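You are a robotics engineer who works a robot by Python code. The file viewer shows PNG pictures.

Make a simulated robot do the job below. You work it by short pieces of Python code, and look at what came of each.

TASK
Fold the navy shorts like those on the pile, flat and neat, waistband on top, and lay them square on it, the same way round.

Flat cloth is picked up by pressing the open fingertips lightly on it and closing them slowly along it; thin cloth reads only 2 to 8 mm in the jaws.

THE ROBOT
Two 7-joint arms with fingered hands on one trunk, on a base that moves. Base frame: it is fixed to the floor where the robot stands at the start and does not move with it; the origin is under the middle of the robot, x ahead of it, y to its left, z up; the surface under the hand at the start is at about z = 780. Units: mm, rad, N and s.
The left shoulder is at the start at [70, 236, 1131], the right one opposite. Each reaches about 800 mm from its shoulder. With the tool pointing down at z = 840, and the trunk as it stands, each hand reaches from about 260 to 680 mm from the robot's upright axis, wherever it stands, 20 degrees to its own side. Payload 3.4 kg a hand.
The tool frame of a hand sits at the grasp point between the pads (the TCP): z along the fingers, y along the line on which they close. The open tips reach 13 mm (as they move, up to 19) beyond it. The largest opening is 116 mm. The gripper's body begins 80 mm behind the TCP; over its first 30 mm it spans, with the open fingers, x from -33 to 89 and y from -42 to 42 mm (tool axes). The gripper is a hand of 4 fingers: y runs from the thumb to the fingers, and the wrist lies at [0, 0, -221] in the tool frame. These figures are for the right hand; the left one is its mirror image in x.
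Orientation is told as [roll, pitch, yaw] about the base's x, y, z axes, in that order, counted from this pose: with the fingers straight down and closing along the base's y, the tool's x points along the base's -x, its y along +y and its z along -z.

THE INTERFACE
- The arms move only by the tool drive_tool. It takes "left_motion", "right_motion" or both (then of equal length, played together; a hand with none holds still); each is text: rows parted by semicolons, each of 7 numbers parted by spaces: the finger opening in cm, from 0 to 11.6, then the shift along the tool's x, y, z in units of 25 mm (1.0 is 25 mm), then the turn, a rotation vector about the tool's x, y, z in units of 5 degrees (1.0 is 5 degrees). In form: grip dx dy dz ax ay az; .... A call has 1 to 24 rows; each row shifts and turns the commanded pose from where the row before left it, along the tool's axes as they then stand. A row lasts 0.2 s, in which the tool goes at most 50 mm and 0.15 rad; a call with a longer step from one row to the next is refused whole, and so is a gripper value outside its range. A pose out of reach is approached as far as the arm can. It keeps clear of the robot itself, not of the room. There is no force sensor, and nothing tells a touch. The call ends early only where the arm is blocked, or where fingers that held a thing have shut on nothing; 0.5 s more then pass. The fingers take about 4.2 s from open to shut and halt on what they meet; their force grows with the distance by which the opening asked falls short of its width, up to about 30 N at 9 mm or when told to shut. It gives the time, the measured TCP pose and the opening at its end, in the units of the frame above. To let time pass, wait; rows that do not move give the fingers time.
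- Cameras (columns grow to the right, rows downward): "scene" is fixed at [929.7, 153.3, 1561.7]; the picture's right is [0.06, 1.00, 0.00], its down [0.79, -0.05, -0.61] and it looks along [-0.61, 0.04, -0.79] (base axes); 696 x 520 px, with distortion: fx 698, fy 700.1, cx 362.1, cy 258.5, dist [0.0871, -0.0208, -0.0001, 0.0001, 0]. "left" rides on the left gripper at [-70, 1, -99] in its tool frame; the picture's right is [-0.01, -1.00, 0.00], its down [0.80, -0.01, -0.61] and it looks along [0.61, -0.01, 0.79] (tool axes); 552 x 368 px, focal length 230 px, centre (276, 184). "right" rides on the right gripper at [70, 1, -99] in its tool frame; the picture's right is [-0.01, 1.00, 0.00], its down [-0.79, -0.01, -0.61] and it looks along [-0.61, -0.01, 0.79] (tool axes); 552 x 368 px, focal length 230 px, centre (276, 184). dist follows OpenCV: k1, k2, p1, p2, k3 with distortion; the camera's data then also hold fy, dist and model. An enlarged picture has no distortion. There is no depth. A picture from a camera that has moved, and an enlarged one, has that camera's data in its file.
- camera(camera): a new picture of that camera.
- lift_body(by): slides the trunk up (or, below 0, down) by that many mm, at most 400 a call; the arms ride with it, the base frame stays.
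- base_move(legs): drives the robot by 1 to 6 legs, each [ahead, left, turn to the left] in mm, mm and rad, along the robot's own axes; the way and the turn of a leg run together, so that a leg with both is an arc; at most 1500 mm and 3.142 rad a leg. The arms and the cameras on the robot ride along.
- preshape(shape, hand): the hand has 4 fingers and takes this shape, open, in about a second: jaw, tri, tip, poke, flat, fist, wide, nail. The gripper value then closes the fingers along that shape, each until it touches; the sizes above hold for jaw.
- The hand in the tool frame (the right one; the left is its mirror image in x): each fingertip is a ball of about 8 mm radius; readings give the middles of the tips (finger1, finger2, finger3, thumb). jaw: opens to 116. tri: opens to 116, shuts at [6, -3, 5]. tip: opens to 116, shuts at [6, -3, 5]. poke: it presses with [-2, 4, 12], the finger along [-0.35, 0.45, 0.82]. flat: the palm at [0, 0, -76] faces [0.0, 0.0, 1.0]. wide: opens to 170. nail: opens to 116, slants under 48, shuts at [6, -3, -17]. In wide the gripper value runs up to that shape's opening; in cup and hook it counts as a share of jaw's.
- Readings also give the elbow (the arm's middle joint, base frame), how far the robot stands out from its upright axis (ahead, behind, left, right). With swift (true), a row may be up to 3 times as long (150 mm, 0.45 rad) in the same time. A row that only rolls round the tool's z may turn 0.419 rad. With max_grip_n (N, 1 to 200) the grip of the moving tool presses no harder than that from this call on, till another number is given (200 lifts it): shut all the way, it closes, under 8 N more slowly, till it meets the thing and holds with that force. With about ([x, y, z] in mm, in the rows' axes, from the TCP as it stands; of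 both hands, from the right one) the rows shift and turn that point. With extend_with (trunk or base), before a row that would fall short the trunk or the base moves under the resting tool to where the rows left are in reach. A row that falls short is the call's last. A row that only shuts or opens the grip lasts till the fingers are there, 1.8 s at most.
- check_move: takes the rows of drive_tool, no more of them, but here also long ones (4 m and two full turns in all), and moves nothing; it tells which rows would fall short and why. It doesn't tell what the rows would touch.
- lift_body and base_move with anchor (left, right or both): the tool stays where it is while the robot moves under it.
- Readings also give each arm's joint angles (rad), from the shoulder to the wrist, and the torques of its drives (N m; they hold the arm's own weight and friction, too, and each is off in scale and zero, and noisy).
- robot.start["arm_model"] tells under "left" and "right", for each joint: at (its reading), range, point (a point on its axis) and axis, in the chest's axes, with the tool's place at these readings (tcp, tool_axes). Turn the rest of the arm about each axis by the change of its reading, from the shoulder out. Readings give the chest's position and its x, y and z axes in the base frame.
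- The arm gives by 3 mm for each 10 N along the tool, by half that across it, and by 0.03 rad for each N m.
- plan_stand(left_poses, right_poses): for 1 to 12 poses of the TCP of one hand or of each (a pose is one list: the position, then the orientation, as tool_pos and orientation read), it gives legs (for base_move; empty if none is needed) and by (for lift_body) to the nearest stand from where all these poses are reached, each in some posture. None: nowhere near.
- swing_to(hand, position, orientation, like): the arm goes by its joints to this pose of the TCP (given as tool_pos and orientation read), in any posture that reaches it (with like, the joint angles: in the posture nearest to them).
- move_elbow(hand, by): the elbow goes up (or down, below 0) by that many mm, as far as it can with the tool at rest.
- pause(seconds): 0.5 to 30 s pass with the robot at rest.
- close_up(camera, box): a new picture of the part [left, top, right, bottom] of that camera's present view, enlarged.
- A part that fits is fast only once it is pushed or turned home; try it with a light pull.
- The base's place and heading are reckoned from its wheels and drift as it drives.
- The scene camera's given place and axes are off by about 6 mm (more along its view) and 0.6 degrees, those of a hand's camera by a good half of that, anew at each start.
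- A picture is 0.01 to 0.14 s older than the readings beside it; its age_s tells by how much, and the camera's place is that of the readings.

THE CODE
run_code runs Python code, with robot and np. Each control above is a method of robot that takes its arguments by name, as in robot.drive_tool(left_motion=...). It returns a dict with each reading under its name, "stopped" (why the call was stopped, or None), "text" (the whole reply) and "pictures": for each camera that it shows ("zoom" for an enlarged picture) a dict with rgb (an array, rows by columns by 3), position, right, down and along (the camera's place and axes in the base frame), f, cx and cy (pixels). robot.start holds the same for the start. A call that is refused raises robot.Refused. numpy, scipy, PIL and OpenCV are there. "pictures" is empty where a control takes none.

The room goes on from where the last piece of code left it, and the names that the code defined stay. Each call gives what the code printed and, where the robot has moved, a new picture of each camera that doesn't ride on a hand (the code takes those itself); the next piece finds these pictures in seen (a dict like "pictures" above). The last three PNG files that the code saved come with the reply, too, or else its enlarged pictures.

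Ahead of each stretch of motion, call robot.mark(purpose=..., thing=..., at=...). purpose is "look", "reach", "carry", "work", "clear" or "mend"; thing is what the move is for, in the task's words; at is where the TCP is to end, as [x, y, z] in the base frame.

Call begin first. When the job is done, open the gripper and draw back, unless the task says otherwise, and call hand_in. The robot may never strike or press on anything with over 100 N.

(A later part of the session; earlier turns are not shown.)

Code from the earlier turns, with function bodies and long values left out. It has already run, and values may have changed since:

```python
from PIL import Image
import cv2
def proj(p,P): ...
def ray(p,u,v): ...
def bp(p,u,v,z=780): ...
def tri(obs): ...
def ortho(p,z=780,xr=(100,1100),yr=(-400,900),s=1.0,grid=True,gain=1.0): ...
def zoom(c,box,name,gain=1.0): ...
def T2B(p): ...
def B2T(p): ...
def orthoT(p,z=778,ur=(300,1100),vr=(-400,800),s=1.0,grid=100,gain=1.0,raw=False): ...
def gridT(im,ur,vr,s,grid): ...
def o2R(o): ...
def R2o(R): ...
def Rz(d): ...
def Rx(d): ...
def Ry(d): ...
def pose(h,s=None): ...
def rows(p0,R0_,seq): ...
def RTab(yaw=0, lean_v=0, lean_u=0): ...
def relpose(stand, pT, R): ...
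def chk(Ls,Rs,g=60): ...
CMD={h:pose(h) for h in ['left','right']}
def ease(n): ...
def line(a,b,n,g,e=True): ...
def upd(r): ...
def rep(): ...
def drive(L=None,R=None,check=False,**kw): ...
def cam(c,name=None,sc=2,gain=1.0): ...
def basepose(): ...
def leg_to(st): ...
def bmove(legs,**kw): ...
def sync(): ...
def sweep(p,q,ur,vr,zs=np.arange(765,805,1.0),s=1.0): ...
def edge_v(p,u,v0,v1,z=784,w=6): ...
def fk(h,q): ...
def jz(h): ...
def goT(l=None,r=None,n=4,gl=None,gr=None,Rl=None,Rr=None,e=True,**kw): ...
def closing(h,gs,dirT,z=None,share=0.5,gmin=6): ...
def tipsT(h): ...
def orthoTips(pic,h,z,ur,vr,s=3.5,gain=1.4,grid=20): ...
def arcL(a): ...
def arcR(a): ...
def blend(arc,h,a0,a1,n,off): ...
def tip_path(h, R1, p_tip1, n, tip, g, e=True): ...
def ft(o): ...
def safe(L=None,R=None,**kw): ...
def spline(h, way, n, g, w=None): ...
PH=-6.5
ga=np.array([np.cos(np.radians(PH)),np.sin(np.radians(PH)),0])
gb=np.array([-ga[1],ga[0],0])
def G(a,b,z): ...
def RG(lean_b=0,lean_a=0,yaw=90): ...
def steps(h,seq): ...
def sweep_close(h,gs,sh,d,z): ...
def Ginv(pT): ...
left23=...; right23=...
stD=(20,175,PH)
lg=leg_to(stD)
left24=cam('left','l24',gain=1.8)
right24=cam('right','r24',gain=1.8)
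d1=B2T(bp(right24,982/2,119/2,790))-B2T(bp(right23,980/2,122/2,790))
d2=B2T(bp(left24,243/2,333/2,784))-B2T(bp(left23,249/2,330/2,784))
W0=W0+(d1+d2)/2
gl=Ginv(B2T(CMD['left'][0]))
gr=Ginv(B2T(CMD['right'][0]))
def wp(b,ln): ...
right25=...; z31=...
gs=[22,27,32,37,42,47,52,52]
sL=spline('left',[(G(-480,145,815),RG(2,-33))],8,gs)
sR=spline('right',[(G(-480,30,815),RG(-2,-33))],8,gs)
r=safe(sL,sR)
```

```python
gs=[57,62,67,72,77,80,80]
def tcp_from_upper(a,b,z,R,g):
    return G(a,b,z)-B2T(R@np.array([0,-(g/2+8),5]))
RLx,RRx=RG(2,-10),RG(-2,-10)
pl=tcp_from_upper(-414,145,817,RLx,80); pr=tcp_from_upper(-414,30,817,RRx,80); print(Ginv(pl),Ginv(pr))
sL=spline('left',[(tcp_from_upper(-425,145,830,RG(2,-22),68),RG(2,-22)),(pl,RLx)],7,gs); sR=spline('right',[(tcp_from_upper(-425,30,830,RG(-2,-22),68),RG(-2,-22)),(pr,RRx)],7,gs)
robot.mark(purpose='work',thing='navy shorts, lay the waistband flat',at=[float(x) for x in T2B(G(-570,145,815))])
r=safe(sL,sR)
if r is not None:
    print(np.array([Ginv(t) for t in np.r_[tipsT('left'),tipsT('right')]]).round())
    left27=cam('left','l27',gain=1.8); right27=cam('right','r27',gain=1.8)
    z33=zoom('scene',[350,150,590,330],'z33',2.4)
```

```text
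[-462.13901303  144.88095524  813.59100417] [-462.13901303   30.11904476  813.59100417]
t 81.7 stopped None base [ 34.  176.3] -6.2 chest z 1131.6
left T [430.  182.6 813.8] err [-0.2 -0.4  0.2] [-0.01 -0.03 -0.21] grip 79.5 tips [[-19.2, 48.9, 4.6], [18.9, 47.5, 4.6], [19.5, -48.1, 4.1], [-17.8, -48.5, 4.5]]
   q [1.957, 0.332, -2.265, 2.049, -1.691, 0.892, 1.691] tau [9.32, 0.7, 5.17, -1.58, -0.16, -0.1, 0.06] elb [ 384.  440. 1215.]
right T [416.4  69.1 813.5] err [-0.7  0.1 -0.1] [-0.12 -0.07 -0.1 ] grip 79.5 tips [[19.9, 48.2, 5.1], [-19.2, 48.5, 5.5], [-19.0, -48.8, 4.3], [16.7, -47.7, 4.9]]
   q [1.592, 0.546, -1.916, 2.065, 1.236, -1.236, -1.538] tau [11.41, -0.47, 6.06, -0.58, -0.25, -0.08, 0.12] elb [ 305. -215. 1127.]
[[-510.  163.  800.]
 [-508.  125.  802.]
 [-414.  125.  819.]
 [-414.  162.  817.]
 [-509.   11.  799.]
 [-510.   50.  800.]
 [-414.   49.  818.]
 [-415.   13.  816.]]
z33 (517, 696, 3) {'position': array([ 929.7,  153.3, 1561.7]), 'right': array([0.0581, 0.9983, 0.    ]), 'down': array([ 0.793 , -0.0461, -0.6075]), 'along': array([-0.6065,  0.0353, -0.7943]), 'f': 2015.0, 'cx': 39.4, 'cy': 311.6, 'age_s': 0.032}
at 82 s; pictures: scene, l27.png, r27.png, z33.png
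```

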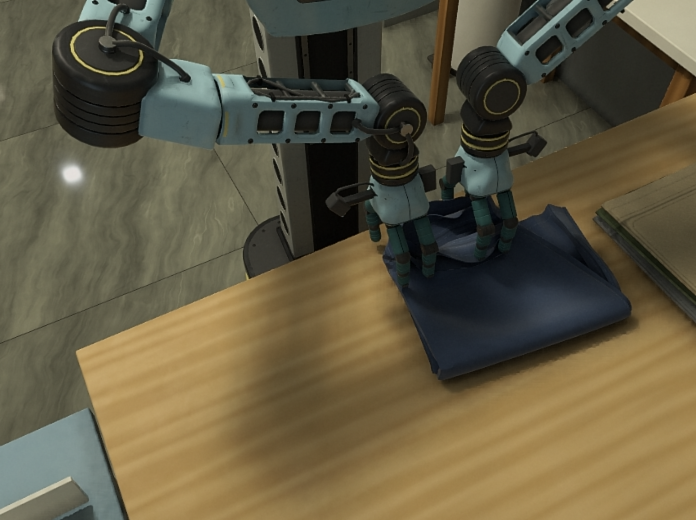

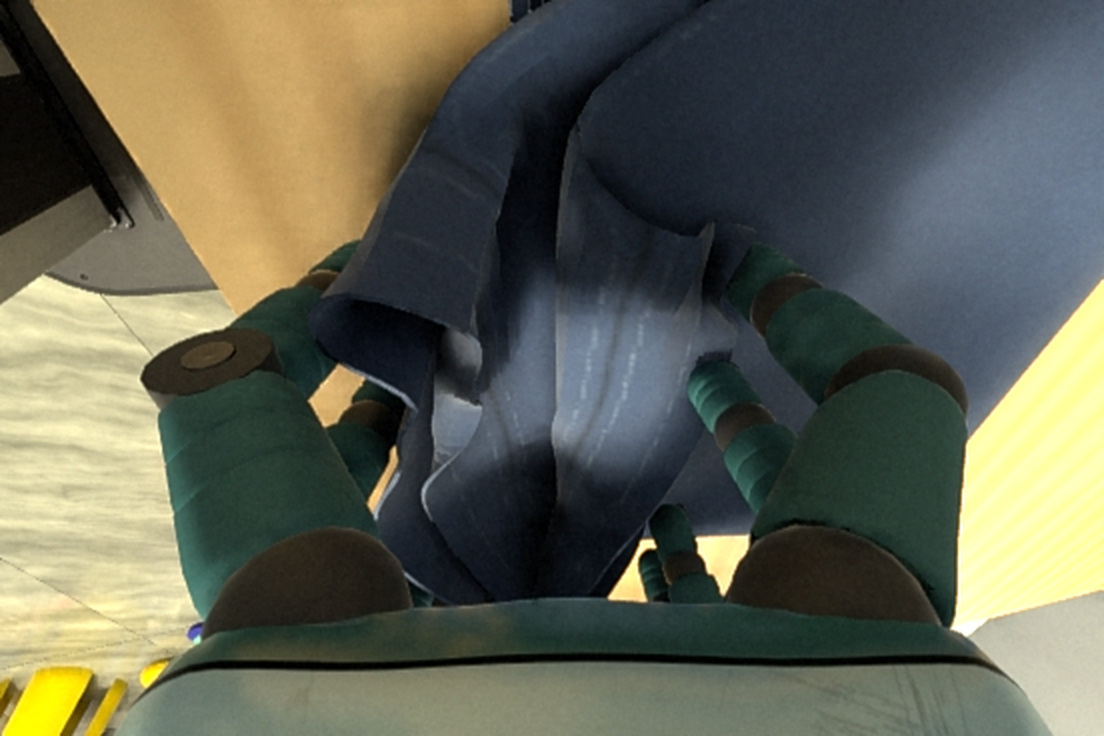

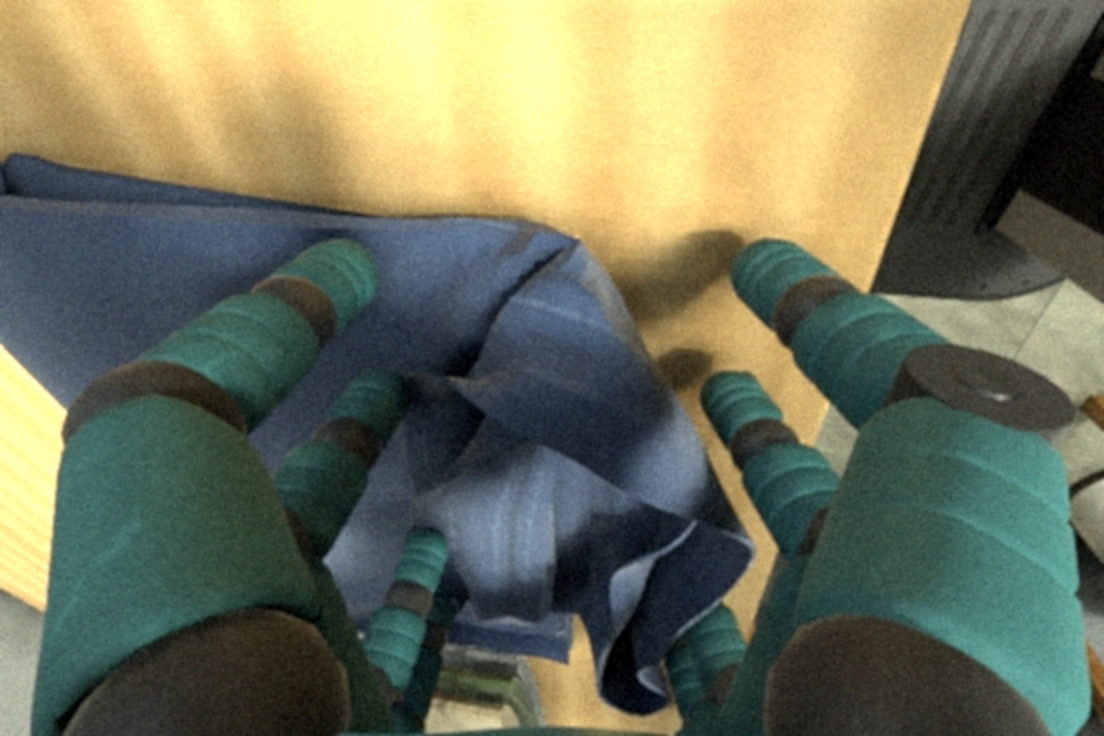

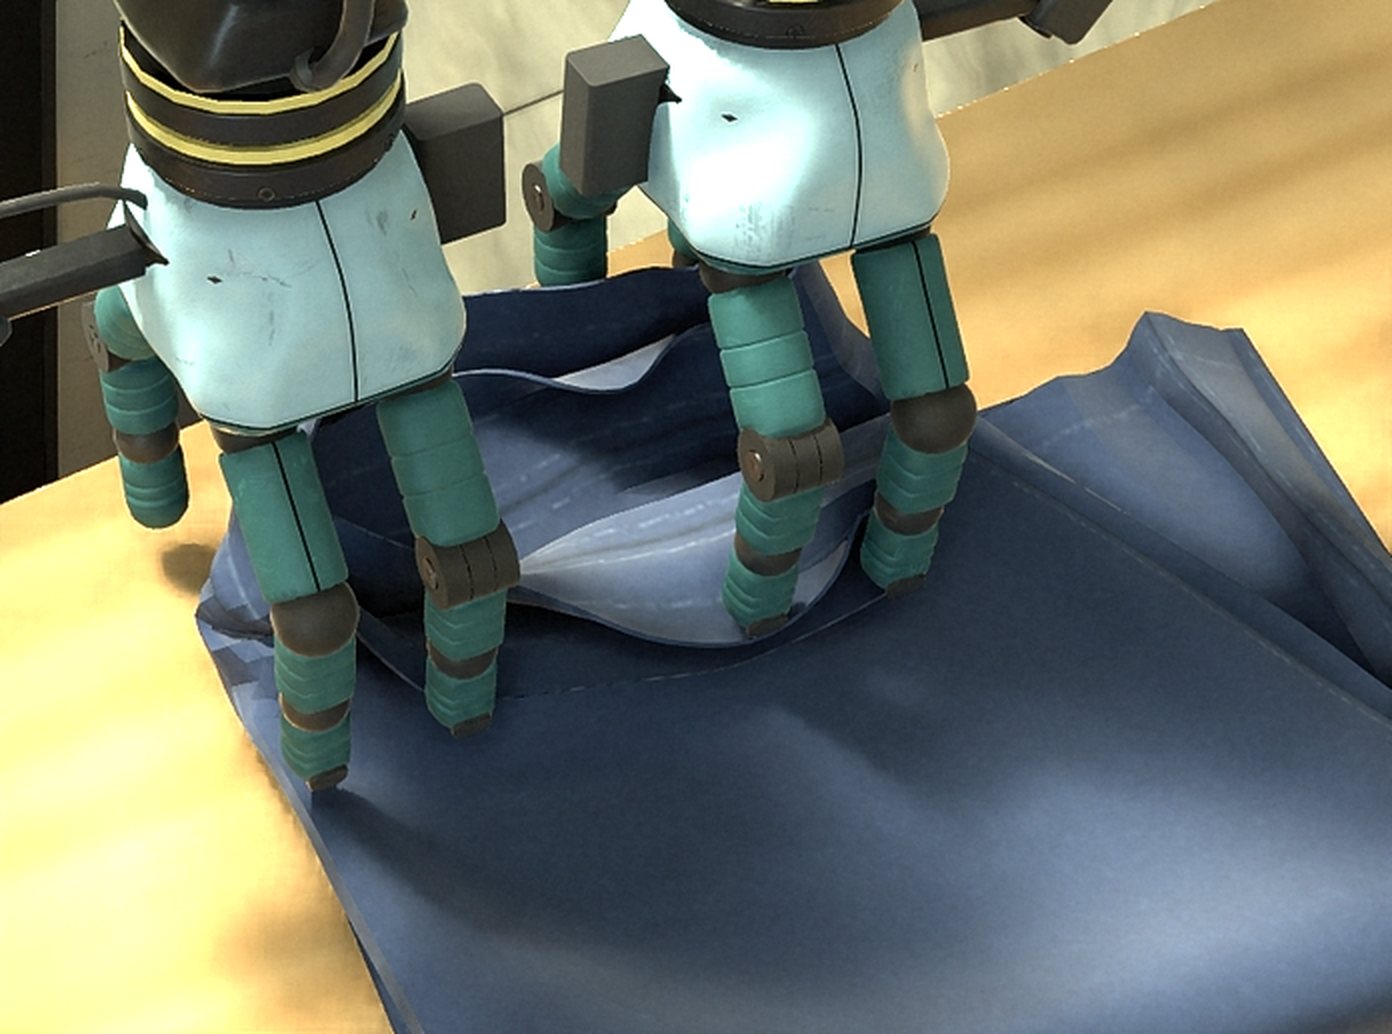

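```python
def up(a,b,z,R): return (tcp_from_upper(a,b,z,R,80),R)
sL=spline('left',[up(-445,145,818,RLx),up(-478,145,824,RLx)],8,80)
sR=spline('right',[up(-445,30,813,RRx),up(-478,30,816,RRx)],8,80)
r=safe(sL,sR)
if r is not None:
    left28=cam('left','l28',gain=1.8); right28=cam('right','r28',gain=1.8)
    z34=zoom('scene',[350,150,590,330],'z34',2.4)
```

```text
t 83.7 stopped None base [ 34.  176.3] -6.2 chest z 1131.7
left T [366.  190.3 820.9] err [-0.5  0.1  0.3] [-0.01 -0.08 -0.09] grip 79.5 tips [[-19.2, 48.9, 4.6], [18.9, 47.5, 4.6], [19.5, -48.1, 4.1], [-17.8, -48.5, 4.5]]
   q [2.002, 0.319, -2.255, 2.271, -1.799, 0.927, 1.946] tau [8.92, 0.9, 4.92, -0.42, -0.05, -0.03, 0.04] elb [ 380.  437. 1227.]
right T [352.8  75.7 812.6] err [-0.7 -0.6  0. ] [-0.13 -0.18 -0.1 ] grip 79.5 tips [[19.9, 48.2, 5.1], [-19.2, 48.5, 5.5], [-19.0, -48.8, 4.3], [16.7, -47.7, 4.9]]
   q [1.587, 0.553, -1.953, 2.276, 1.14, -1.286, -1.328] tau [10.65, -0.05, 5.95, 0.13, -0.21, -0.15, 0.01] elb [ 303. -216. 1125.]
z34 (517, 696, 3) {'position': array([ 929.7,  153.3, 1561.7]), 'right': array([0.0581, 0.9983, 0.    ]), 'down': array([ 0.793 , -0.0461, -0.6075]), 'along': array([-0.6065,  0.0353, -0.7943]), 'f': 2015.0, 'cx': 39.4, 'cy': 311.6, 'age_s': 0.05}
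at 84 s; pictures: scene, l28.png, r28.png, z34.png
```

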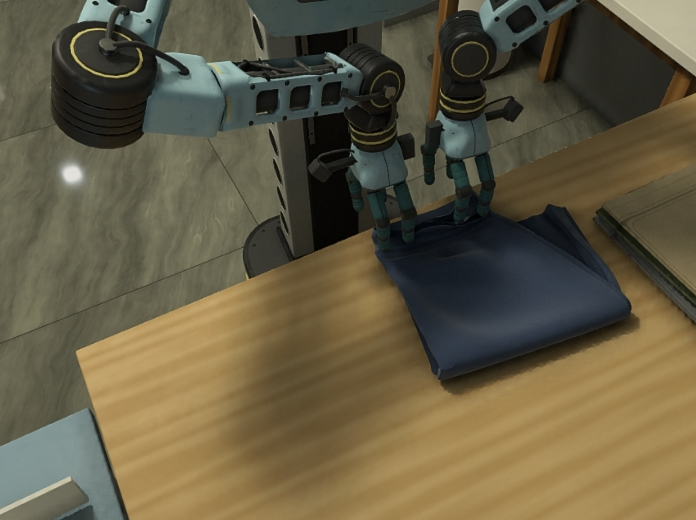

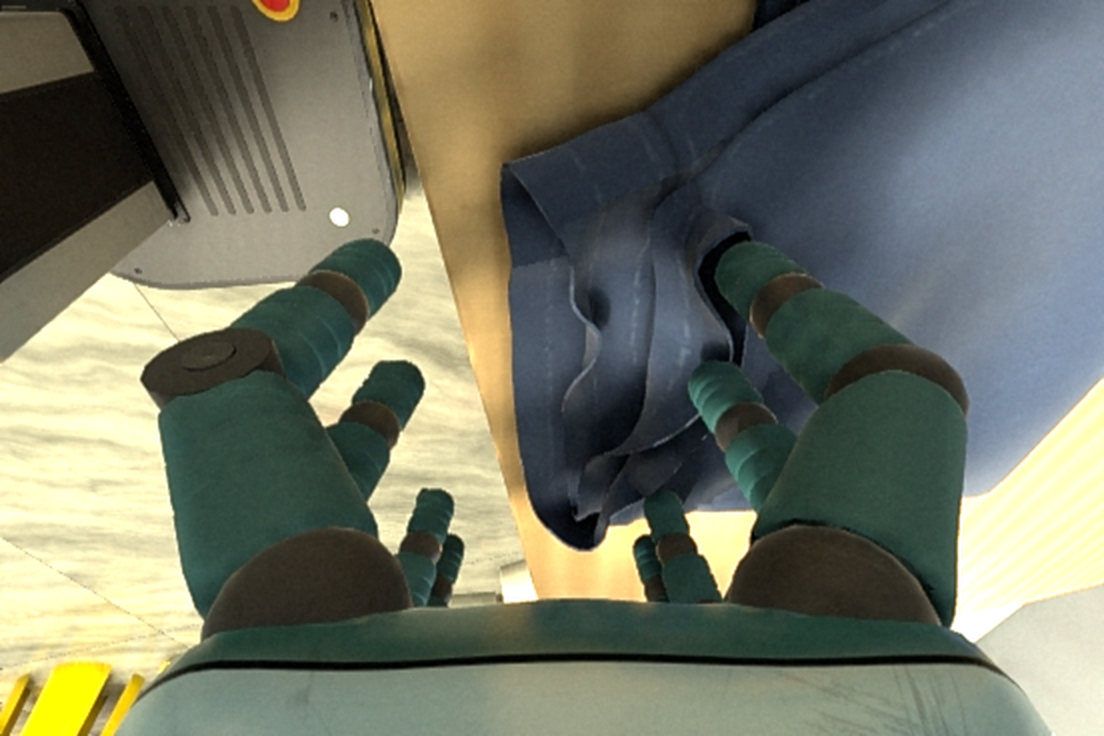

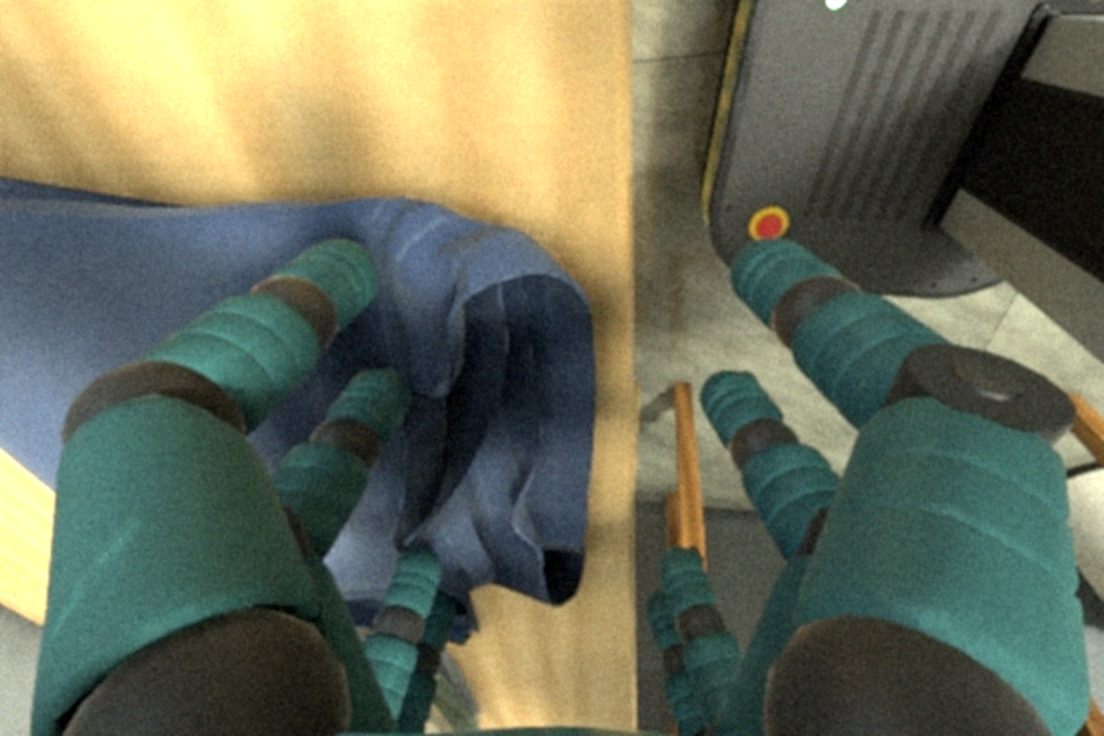

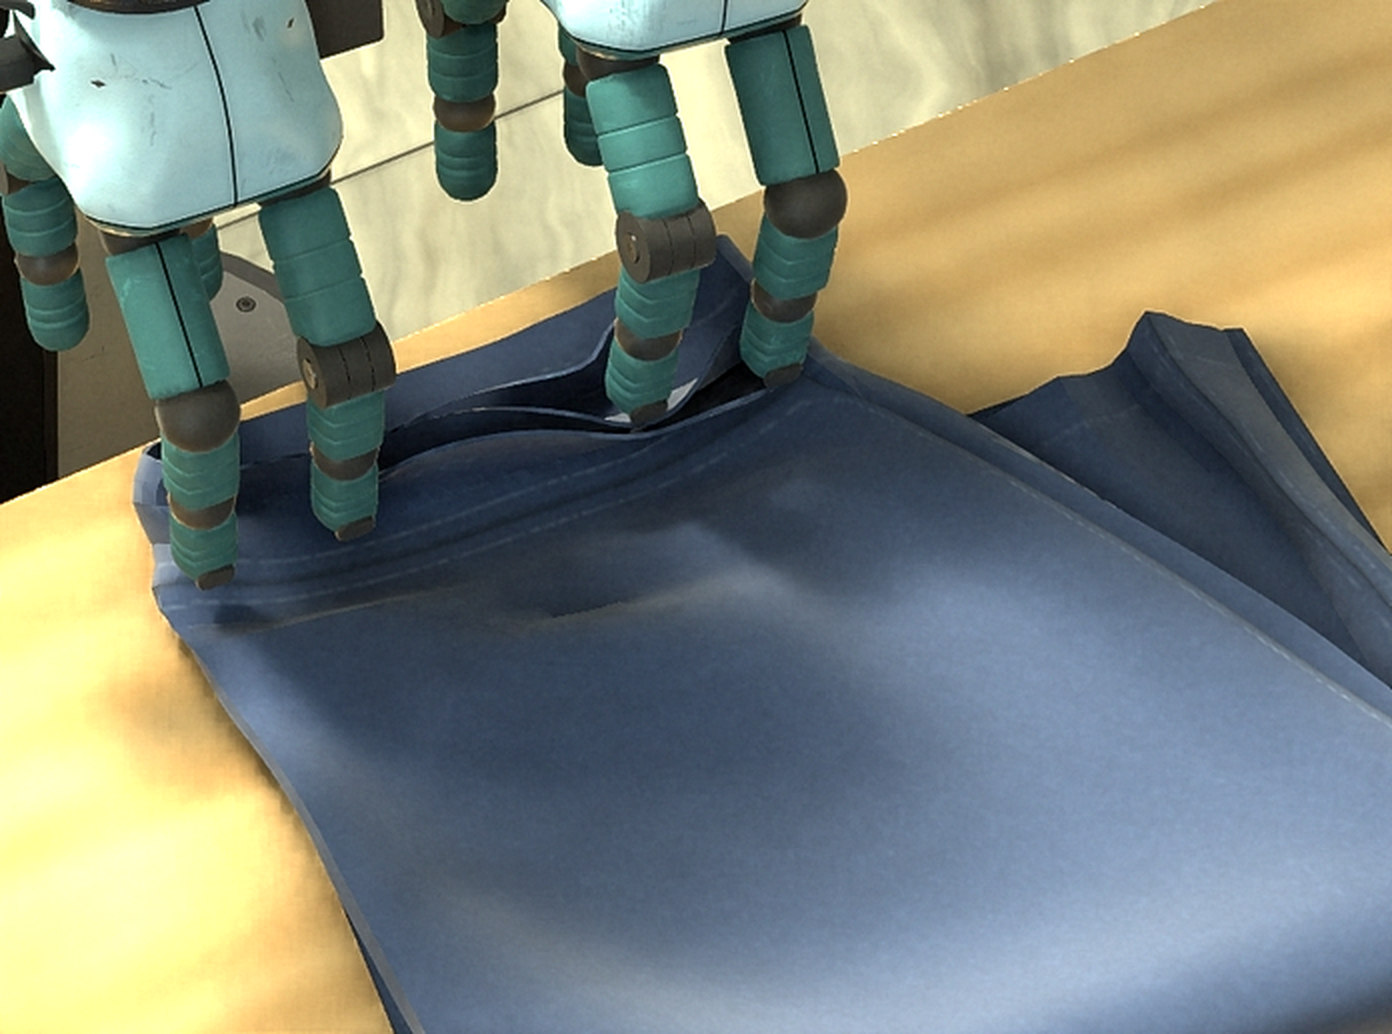

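```python
R1,R2=RG(2,-3),RG(-2,-3)
sL=spline('left',[up(-515,145,829,RG(2,-7)),up(-548,145,838,R1),up(-553,150,868,RG(2,0))],9,80)
sR=spline('right',[up(-515,30,822,RG(-2,-7)),up(-548,30,832,R2),up(-553,27,868,RG(-2,0))],9,80)
r=safe(sL,sR)
if r is not None:
    left29=cam('left','l29',gain=1.8); right29=cam('right','r29',gain=1.8)
    z35=zoom('scene',[350,160,650,400],'z35',2.2)
```

```text
t 86.1 stopped None base [ 34.  176.3] -6.2 chest z 1131.6
left T [292.2 203.7 873.1] err [-0.6 -0.3  0.1] [ 0.09 -0.18 -0.21] grip 79.5 tips [[-19.2, 48.9, 4.6], [18.9, 47.5, 4.6], [19.5, -48.1, 4.1], [-17.8, -48.5, 4.5]]
   q [2.087, 0.426, -2.096, 2.44, -1.48, 1.004, 1.864] tau [7.8, 0.45, 4.82, -0.84, 0.05, 0.04, 0.05] elb [ 367.  465. 1247.]
right T [278.3  80.9 872.9] err [-0.5 -0.6 -0.1] [ 0.01 -0.    0.02] grip 79.5 tips [[19.9, 48.2, 5.1], [-19.2, 48.5, 5.5], [-19.0, -48.8, 4.3], [16.7, -47.7, 4.9]]
   q [1.662, 0.599, -1.792, 2.452, 1.475, -1.372, -1.286] tau [9.63, -0.86, 5.52, -0.92, -0.13, -0.06, 0.04] elb [ 296. -226. 1147.]
z35 (517, 696, 3) {'position': array([ 929.7,  153.3, 1561.7]), 'right': array([0.0581, 0.9983, 0.    ]), 'down': array([ 0.793 , -0.0461, -0.6075]), 'along': array([-0.6065,  0.0353, -0.7943]), 'f': 1513.0, 'cx': 53.3, 'cy': 212.4, 'age_s': 0.035}
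at 86 s; pictures: scene, l29.png, r29.png, z35.png
```

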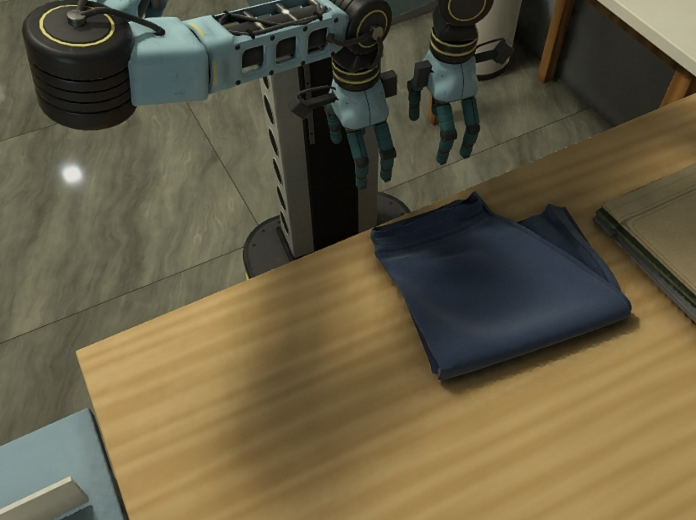

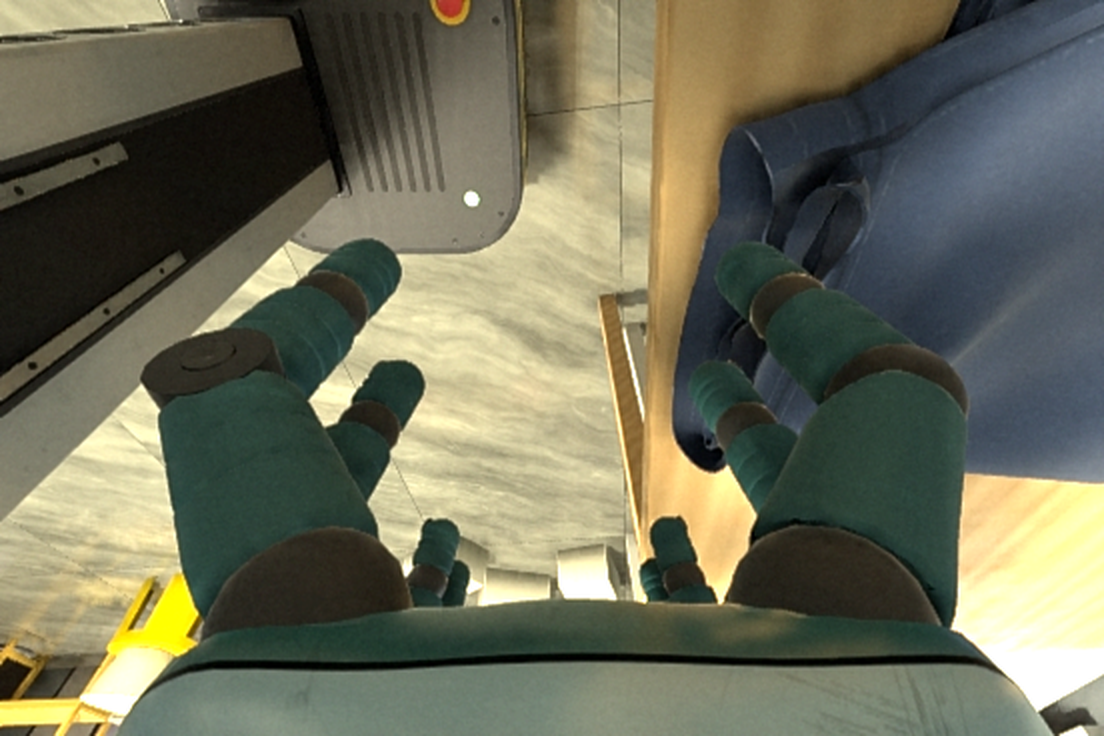

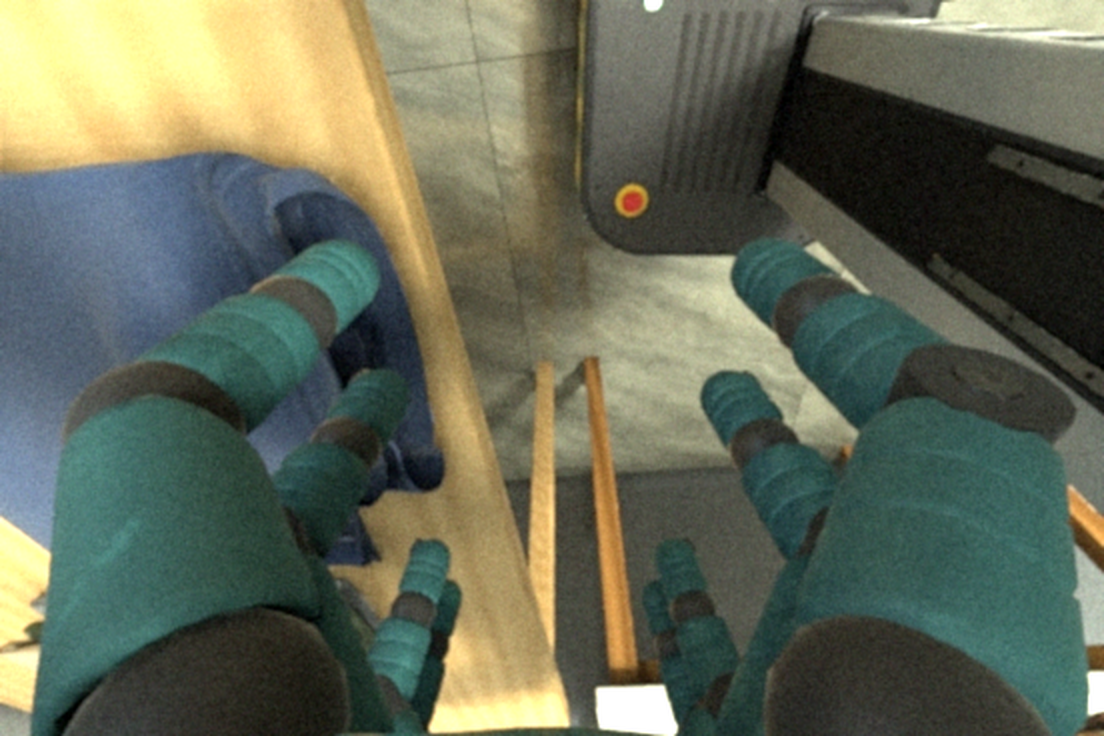

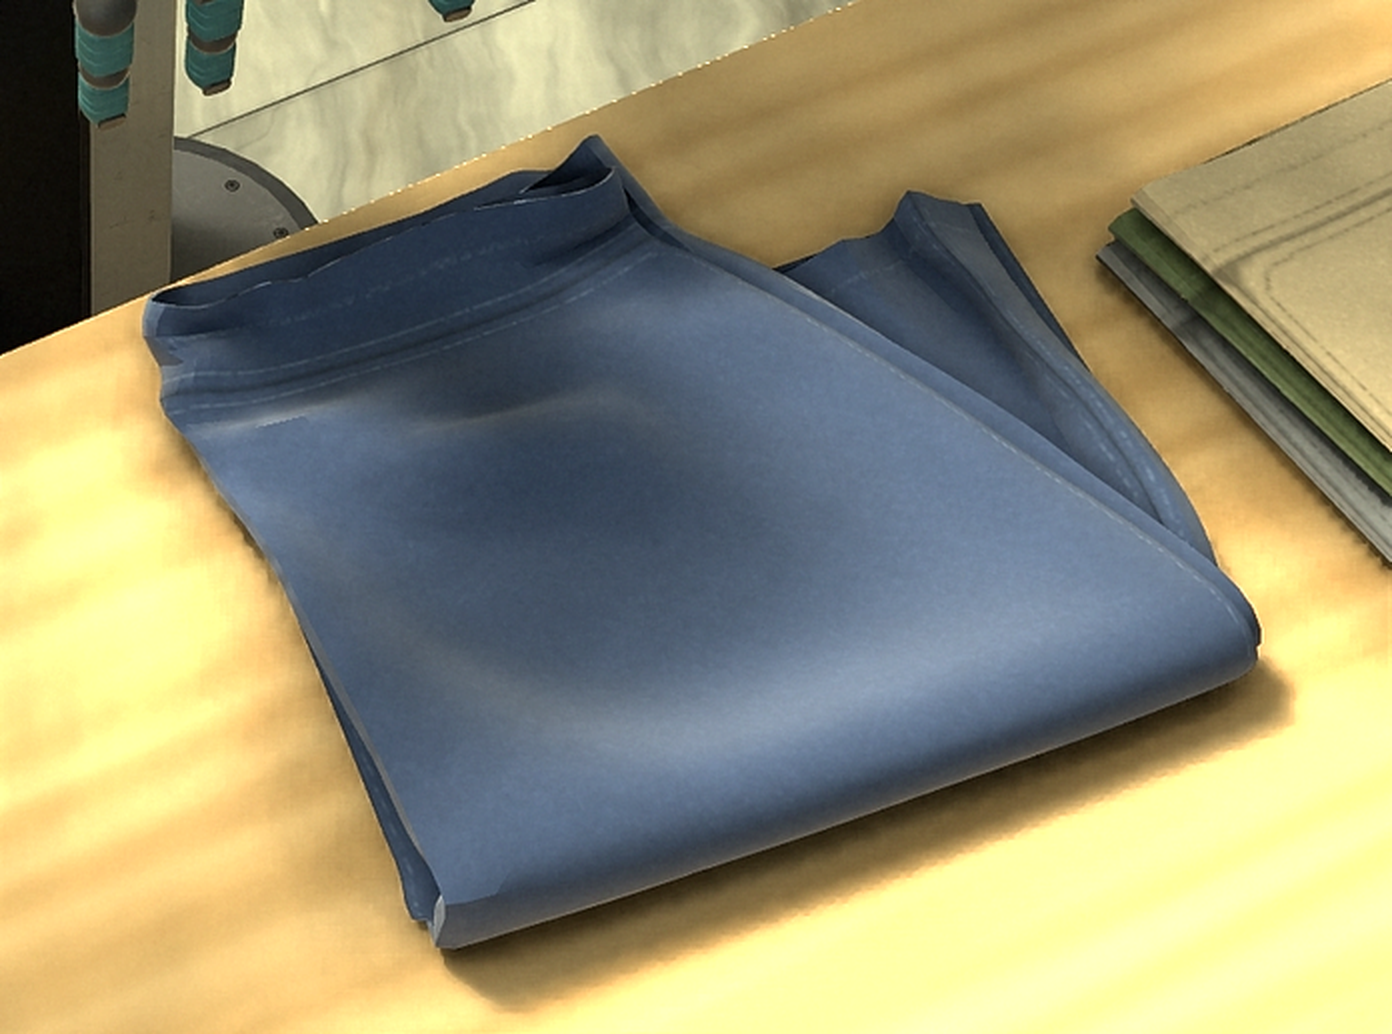

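```python
z36=zoom('left',[320,40,480,250],'z36',2.4)
z37=zoom('right',[70,60,250,270],'z37',2.4)
z38=zoom('scene',[360,180,520,280],'z38',2.8)
```

```text
z36 (368, 552, 3) {'position': array([154.1, 378.2, 970.1]), 'right': array([0.9469, 0.3213, 0.0036]), 'down': array([ 0.2469, -0.7348,  0.6317]), 'along': array([ 0.2057, -0.5974, -0.7751]), 'f': 402.7, 'cx': 68.3, 'cy': 252.3, 'age_s': 0.031}
z37 (368, 552, 3) {'position': array([241. , 121.3, 968.7]), 'right': array([-9.518e-01, -3.067e-01, -7.000e-04]), 'down': array([-0.2371,  0.7342,  0.6361]), 'along': array([-0.1946,  0.6057, -0.7715]), 'f': 402.7, 'cx': 479.3, 'cy': 217.3, 'age_s': 0.038}
z38 (517, 696, 3) {'position': array([ 929.7,  153.3, 1561.7]), 'right': array([0.0581, 0.9983, 0.    ]), 'down': array([ 0.793 , -0.0461, -0.6075]), 'along': array([-0.6065,  0.0353, -0.7943]), 'f': 3048.8, 'cx': 9.2, 'cy': 382.5, 'age_s': 0.035}
at 86 s; pictures: z36.png, z37.png, z38.png
```

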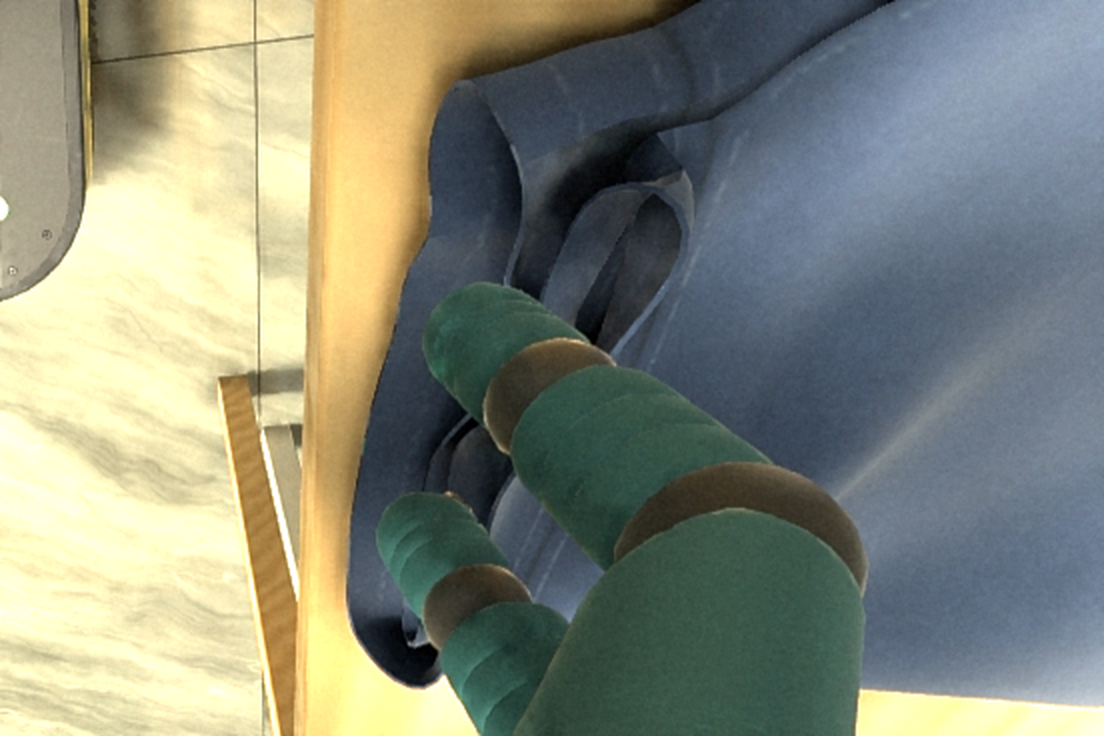

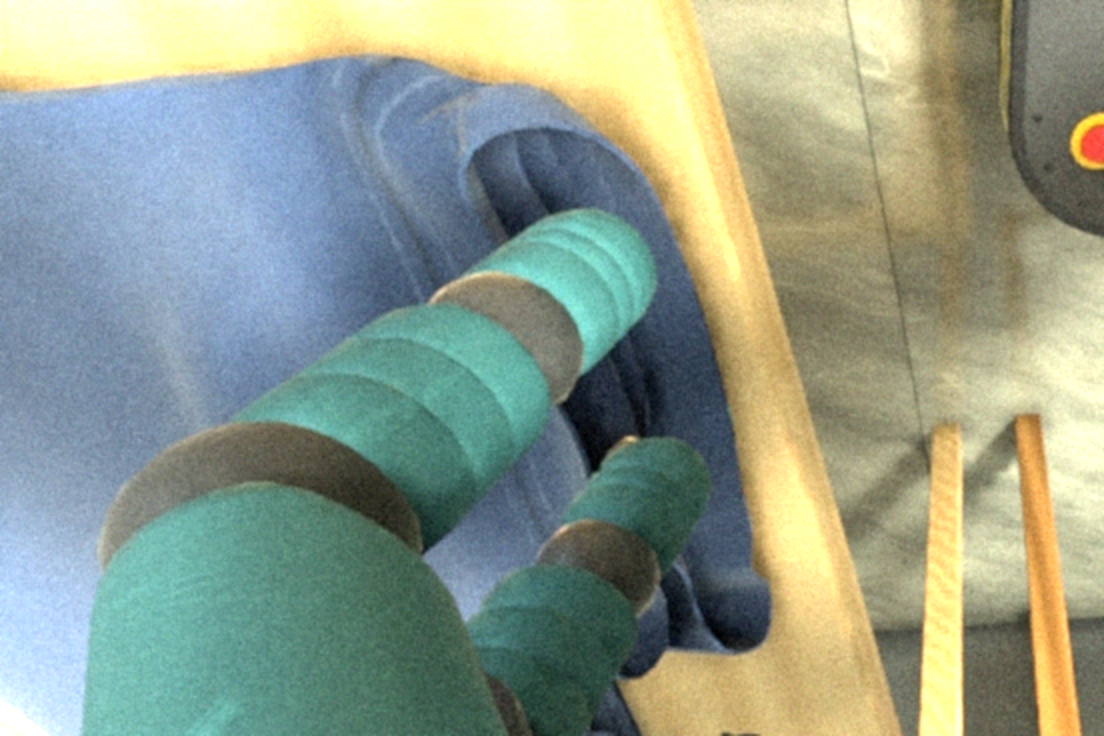

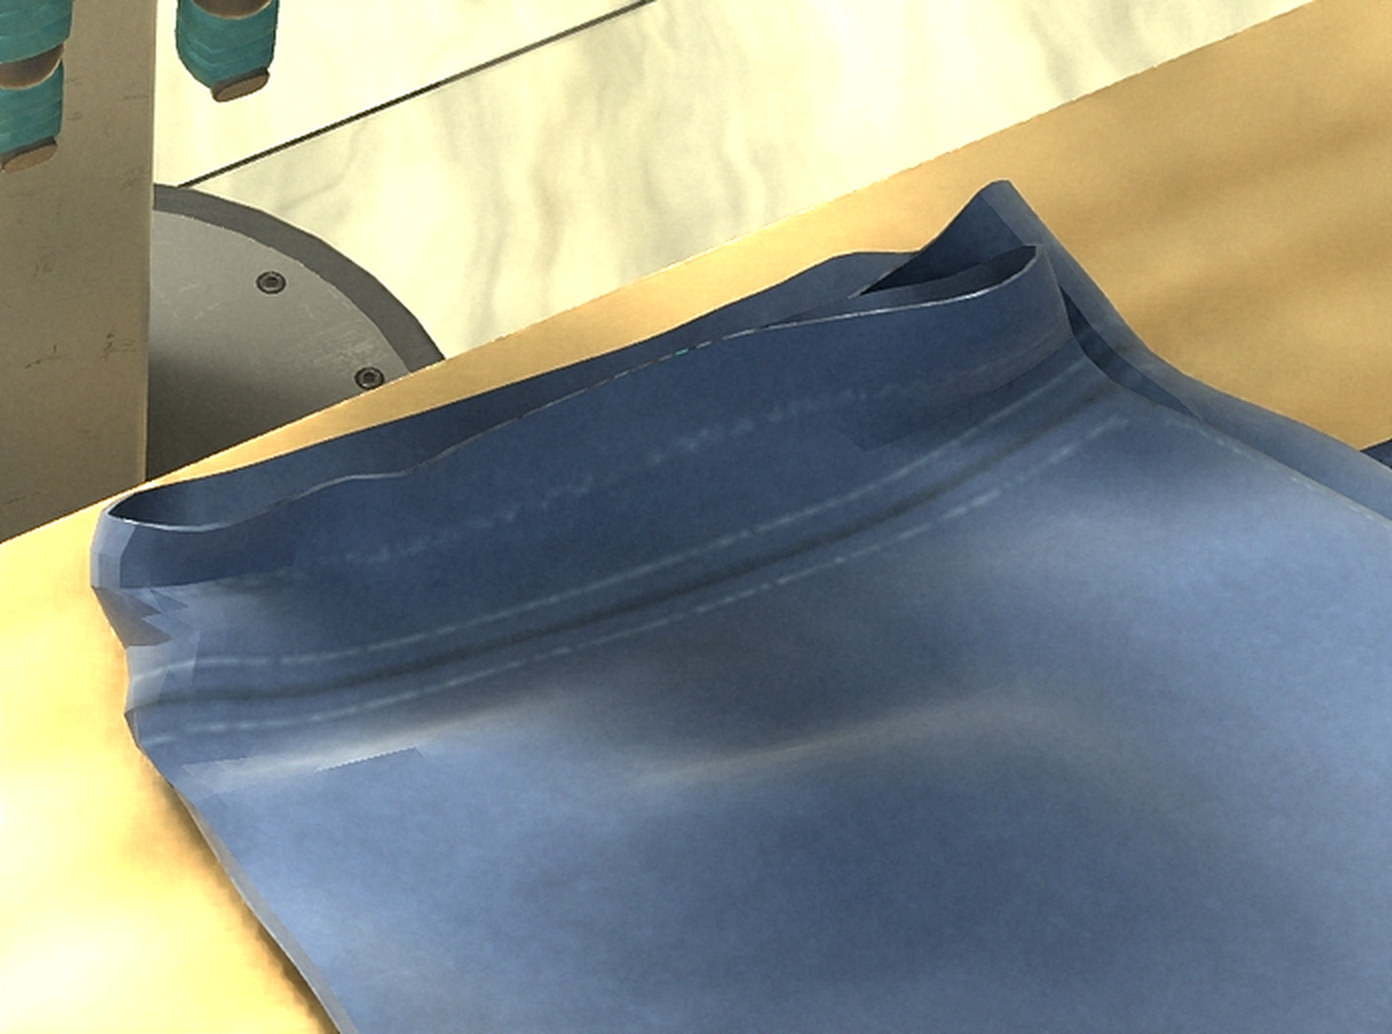

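```python
def fg(o):
    X,e=tri(o); return Ginv(B2T(X)).round(1),e
print('L corner',fg([(z36,686/2,175/2),(z38,1037/2,245/2)]))
print('R corner',fg([(z36,462/2,80/2),(z38,1003/2,181/2)]))
print('centre top',fg([(z36,425/2,686/2),(z38,103/2,515/2)]))
print('centre top2',fg([(z37,540/2,128/2),(z38,103/2,515/2)]))
def orthoG(p,z,ar=(-600,-220),br=(-50,350),s=2,gain=1.8,grid=50):
    As=np.arange(ar[1],ar[0],-1/s); Bs=np.arange(br[1],br[0],-1/s)
    A,B=np.meshgrid(As,Bs,indexing='ij')
    P=W0+A[...,None]*ga+B[...,None]*gb; P[...,2]=z
    uv=np.nan_to_num(proj(p,T2B(P)),nan=-10).astype(np.float32)
    o=cv2.remap(p['rgb'],uv[...,0],uv[...,1],cv2.INTER_CUBIC)
    return gridT(Image.fromarray(np.clip(o*gain,0,255).astype(np.uint8)),ar,br,s,grid)
a=orthoG(z35,800,gain=2.0); a.save('a.png')
```

```text
L corner (array([-502.9,  175. ,  817.5]), [array([-8.8,  8.2]), array([10.9,  0.5])])
R corner (array([-537.8,  187.7,  793. ]), [array([-2.2,  2.7]), array([3.4, 0.3])])
centre top (array([-511.4,   12.7,  807.8]), [array([-5.1,  4.5]), array([11.1,  7.5])])
centre top2 (array([-517. ,    9.2,  805.4]), [array([1. , 5.3]), array([-5.5,  2.8])])
at 86 s; pictures: a.png
```

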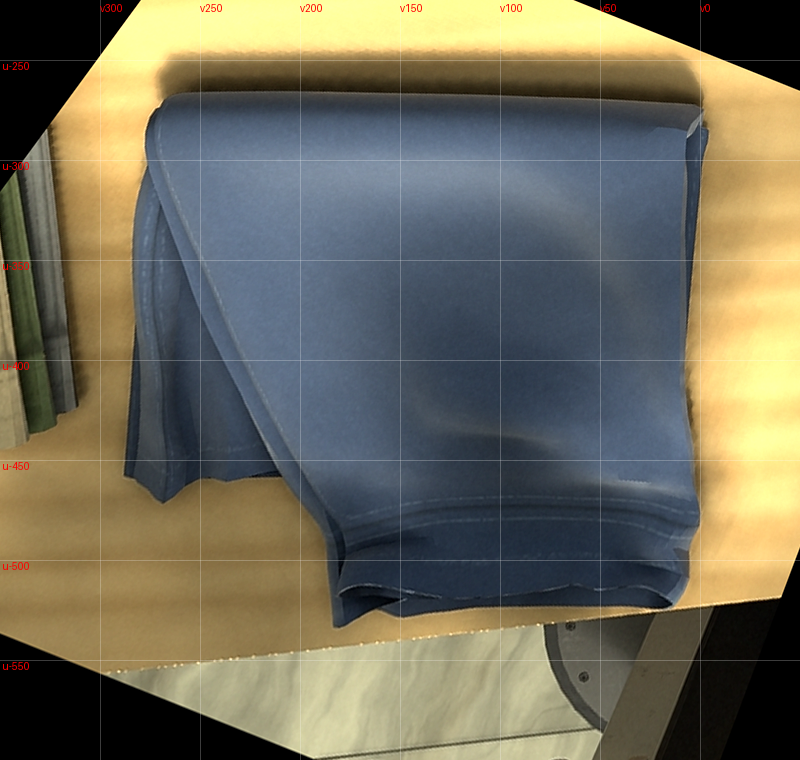

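```python
RC=RG(0,7)
sL=spline('left',[(G(-450,200,880),RG(0,3)),(G(-293,225,848),RC)],12,70)
sR=spline('right',[(G(-450,33,880),RG(0,3)),(G(-297,40,848),RC)],12,70)
print(steps('left',sL))
robot.mark(purpose='reach',thing='folded navy shorts, at the fold',at=[float(x) for x in T2B(G(-293,225,797))])
r=safe(sL,sR)
if r is not None:
    left30=cam('left','l30',gain=1.5); right30=cam('right','r30',gain=1.5)
    print(np.array([Ginv(t) for t in np.r_[tipsT('left'),tipsT('right')]]).round())
    a=orthoG(left30,798,ar=(-420,-200),br=(120,340),s=3,grid=20,gain=1.5); b=orthoG(right30,803,ar=(-420,-200),br=(-60,160),s=3,grid=20,gain=1.5)
    im=Image.new('RGB',(a.width*2,a.height)); im.paste(a,(0,0)); im.paste(b,(a.width,0)); im.save('a.png')
```

```text
(np.float64(39.2), 0.017)
t 89.0 stopped None base [ 33.9 176.3] -6.2 chest z 1131.2
left T [606.9 244.2 847.4] err [-0.4  0.7 -0.6] [-0.01 -0.12 -0.1 ] grip 69.9 tips [[-19.3, 42.8, 5.0], [19.1, 43.1, 4.8], [18.8, -43.3, 5.9], [-18.6, -42.8, 4.8]]
   q [1.705, 0.279, -2.077, 1.012, -1.126, 1.349, 0.62] tau [13.58, 0.03, 4.86, -1.76, -0.06, -0.08, 0.12] elb [ 398.  421. 1154.]
right T [581.5  60.6 848. ] err [-0.8  0.5  0. ] [0.02 0.22 0.19] grip 69.9 tips [[18.6, 43.5, 5.0], [-19.5, 43.4, 4.5], [-18.6, -43.3, 4.6], [18.1, -42.6, 5.8]]
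   q [1.515, 0.087, -1.714, 0.826, 1.712, -1.517, -2.414] tau [16.1, -0.06, 4.47, -1.38, -0.17, -0.08, 0.12] elb [ 344.  -94. 1112.]
[[-337.  245.  848.]
 [-337.  207.  848.]
 [-251.  207.  836.]
 [-252.  244.  838.]
 [-342.   22.  849.]
 [-342.   60.  849.]
 [-256.   59.  838.]
 [-256.   22.  837.]]
at 89 s; pictures: scene, l30.png, r30.png, a.png
```

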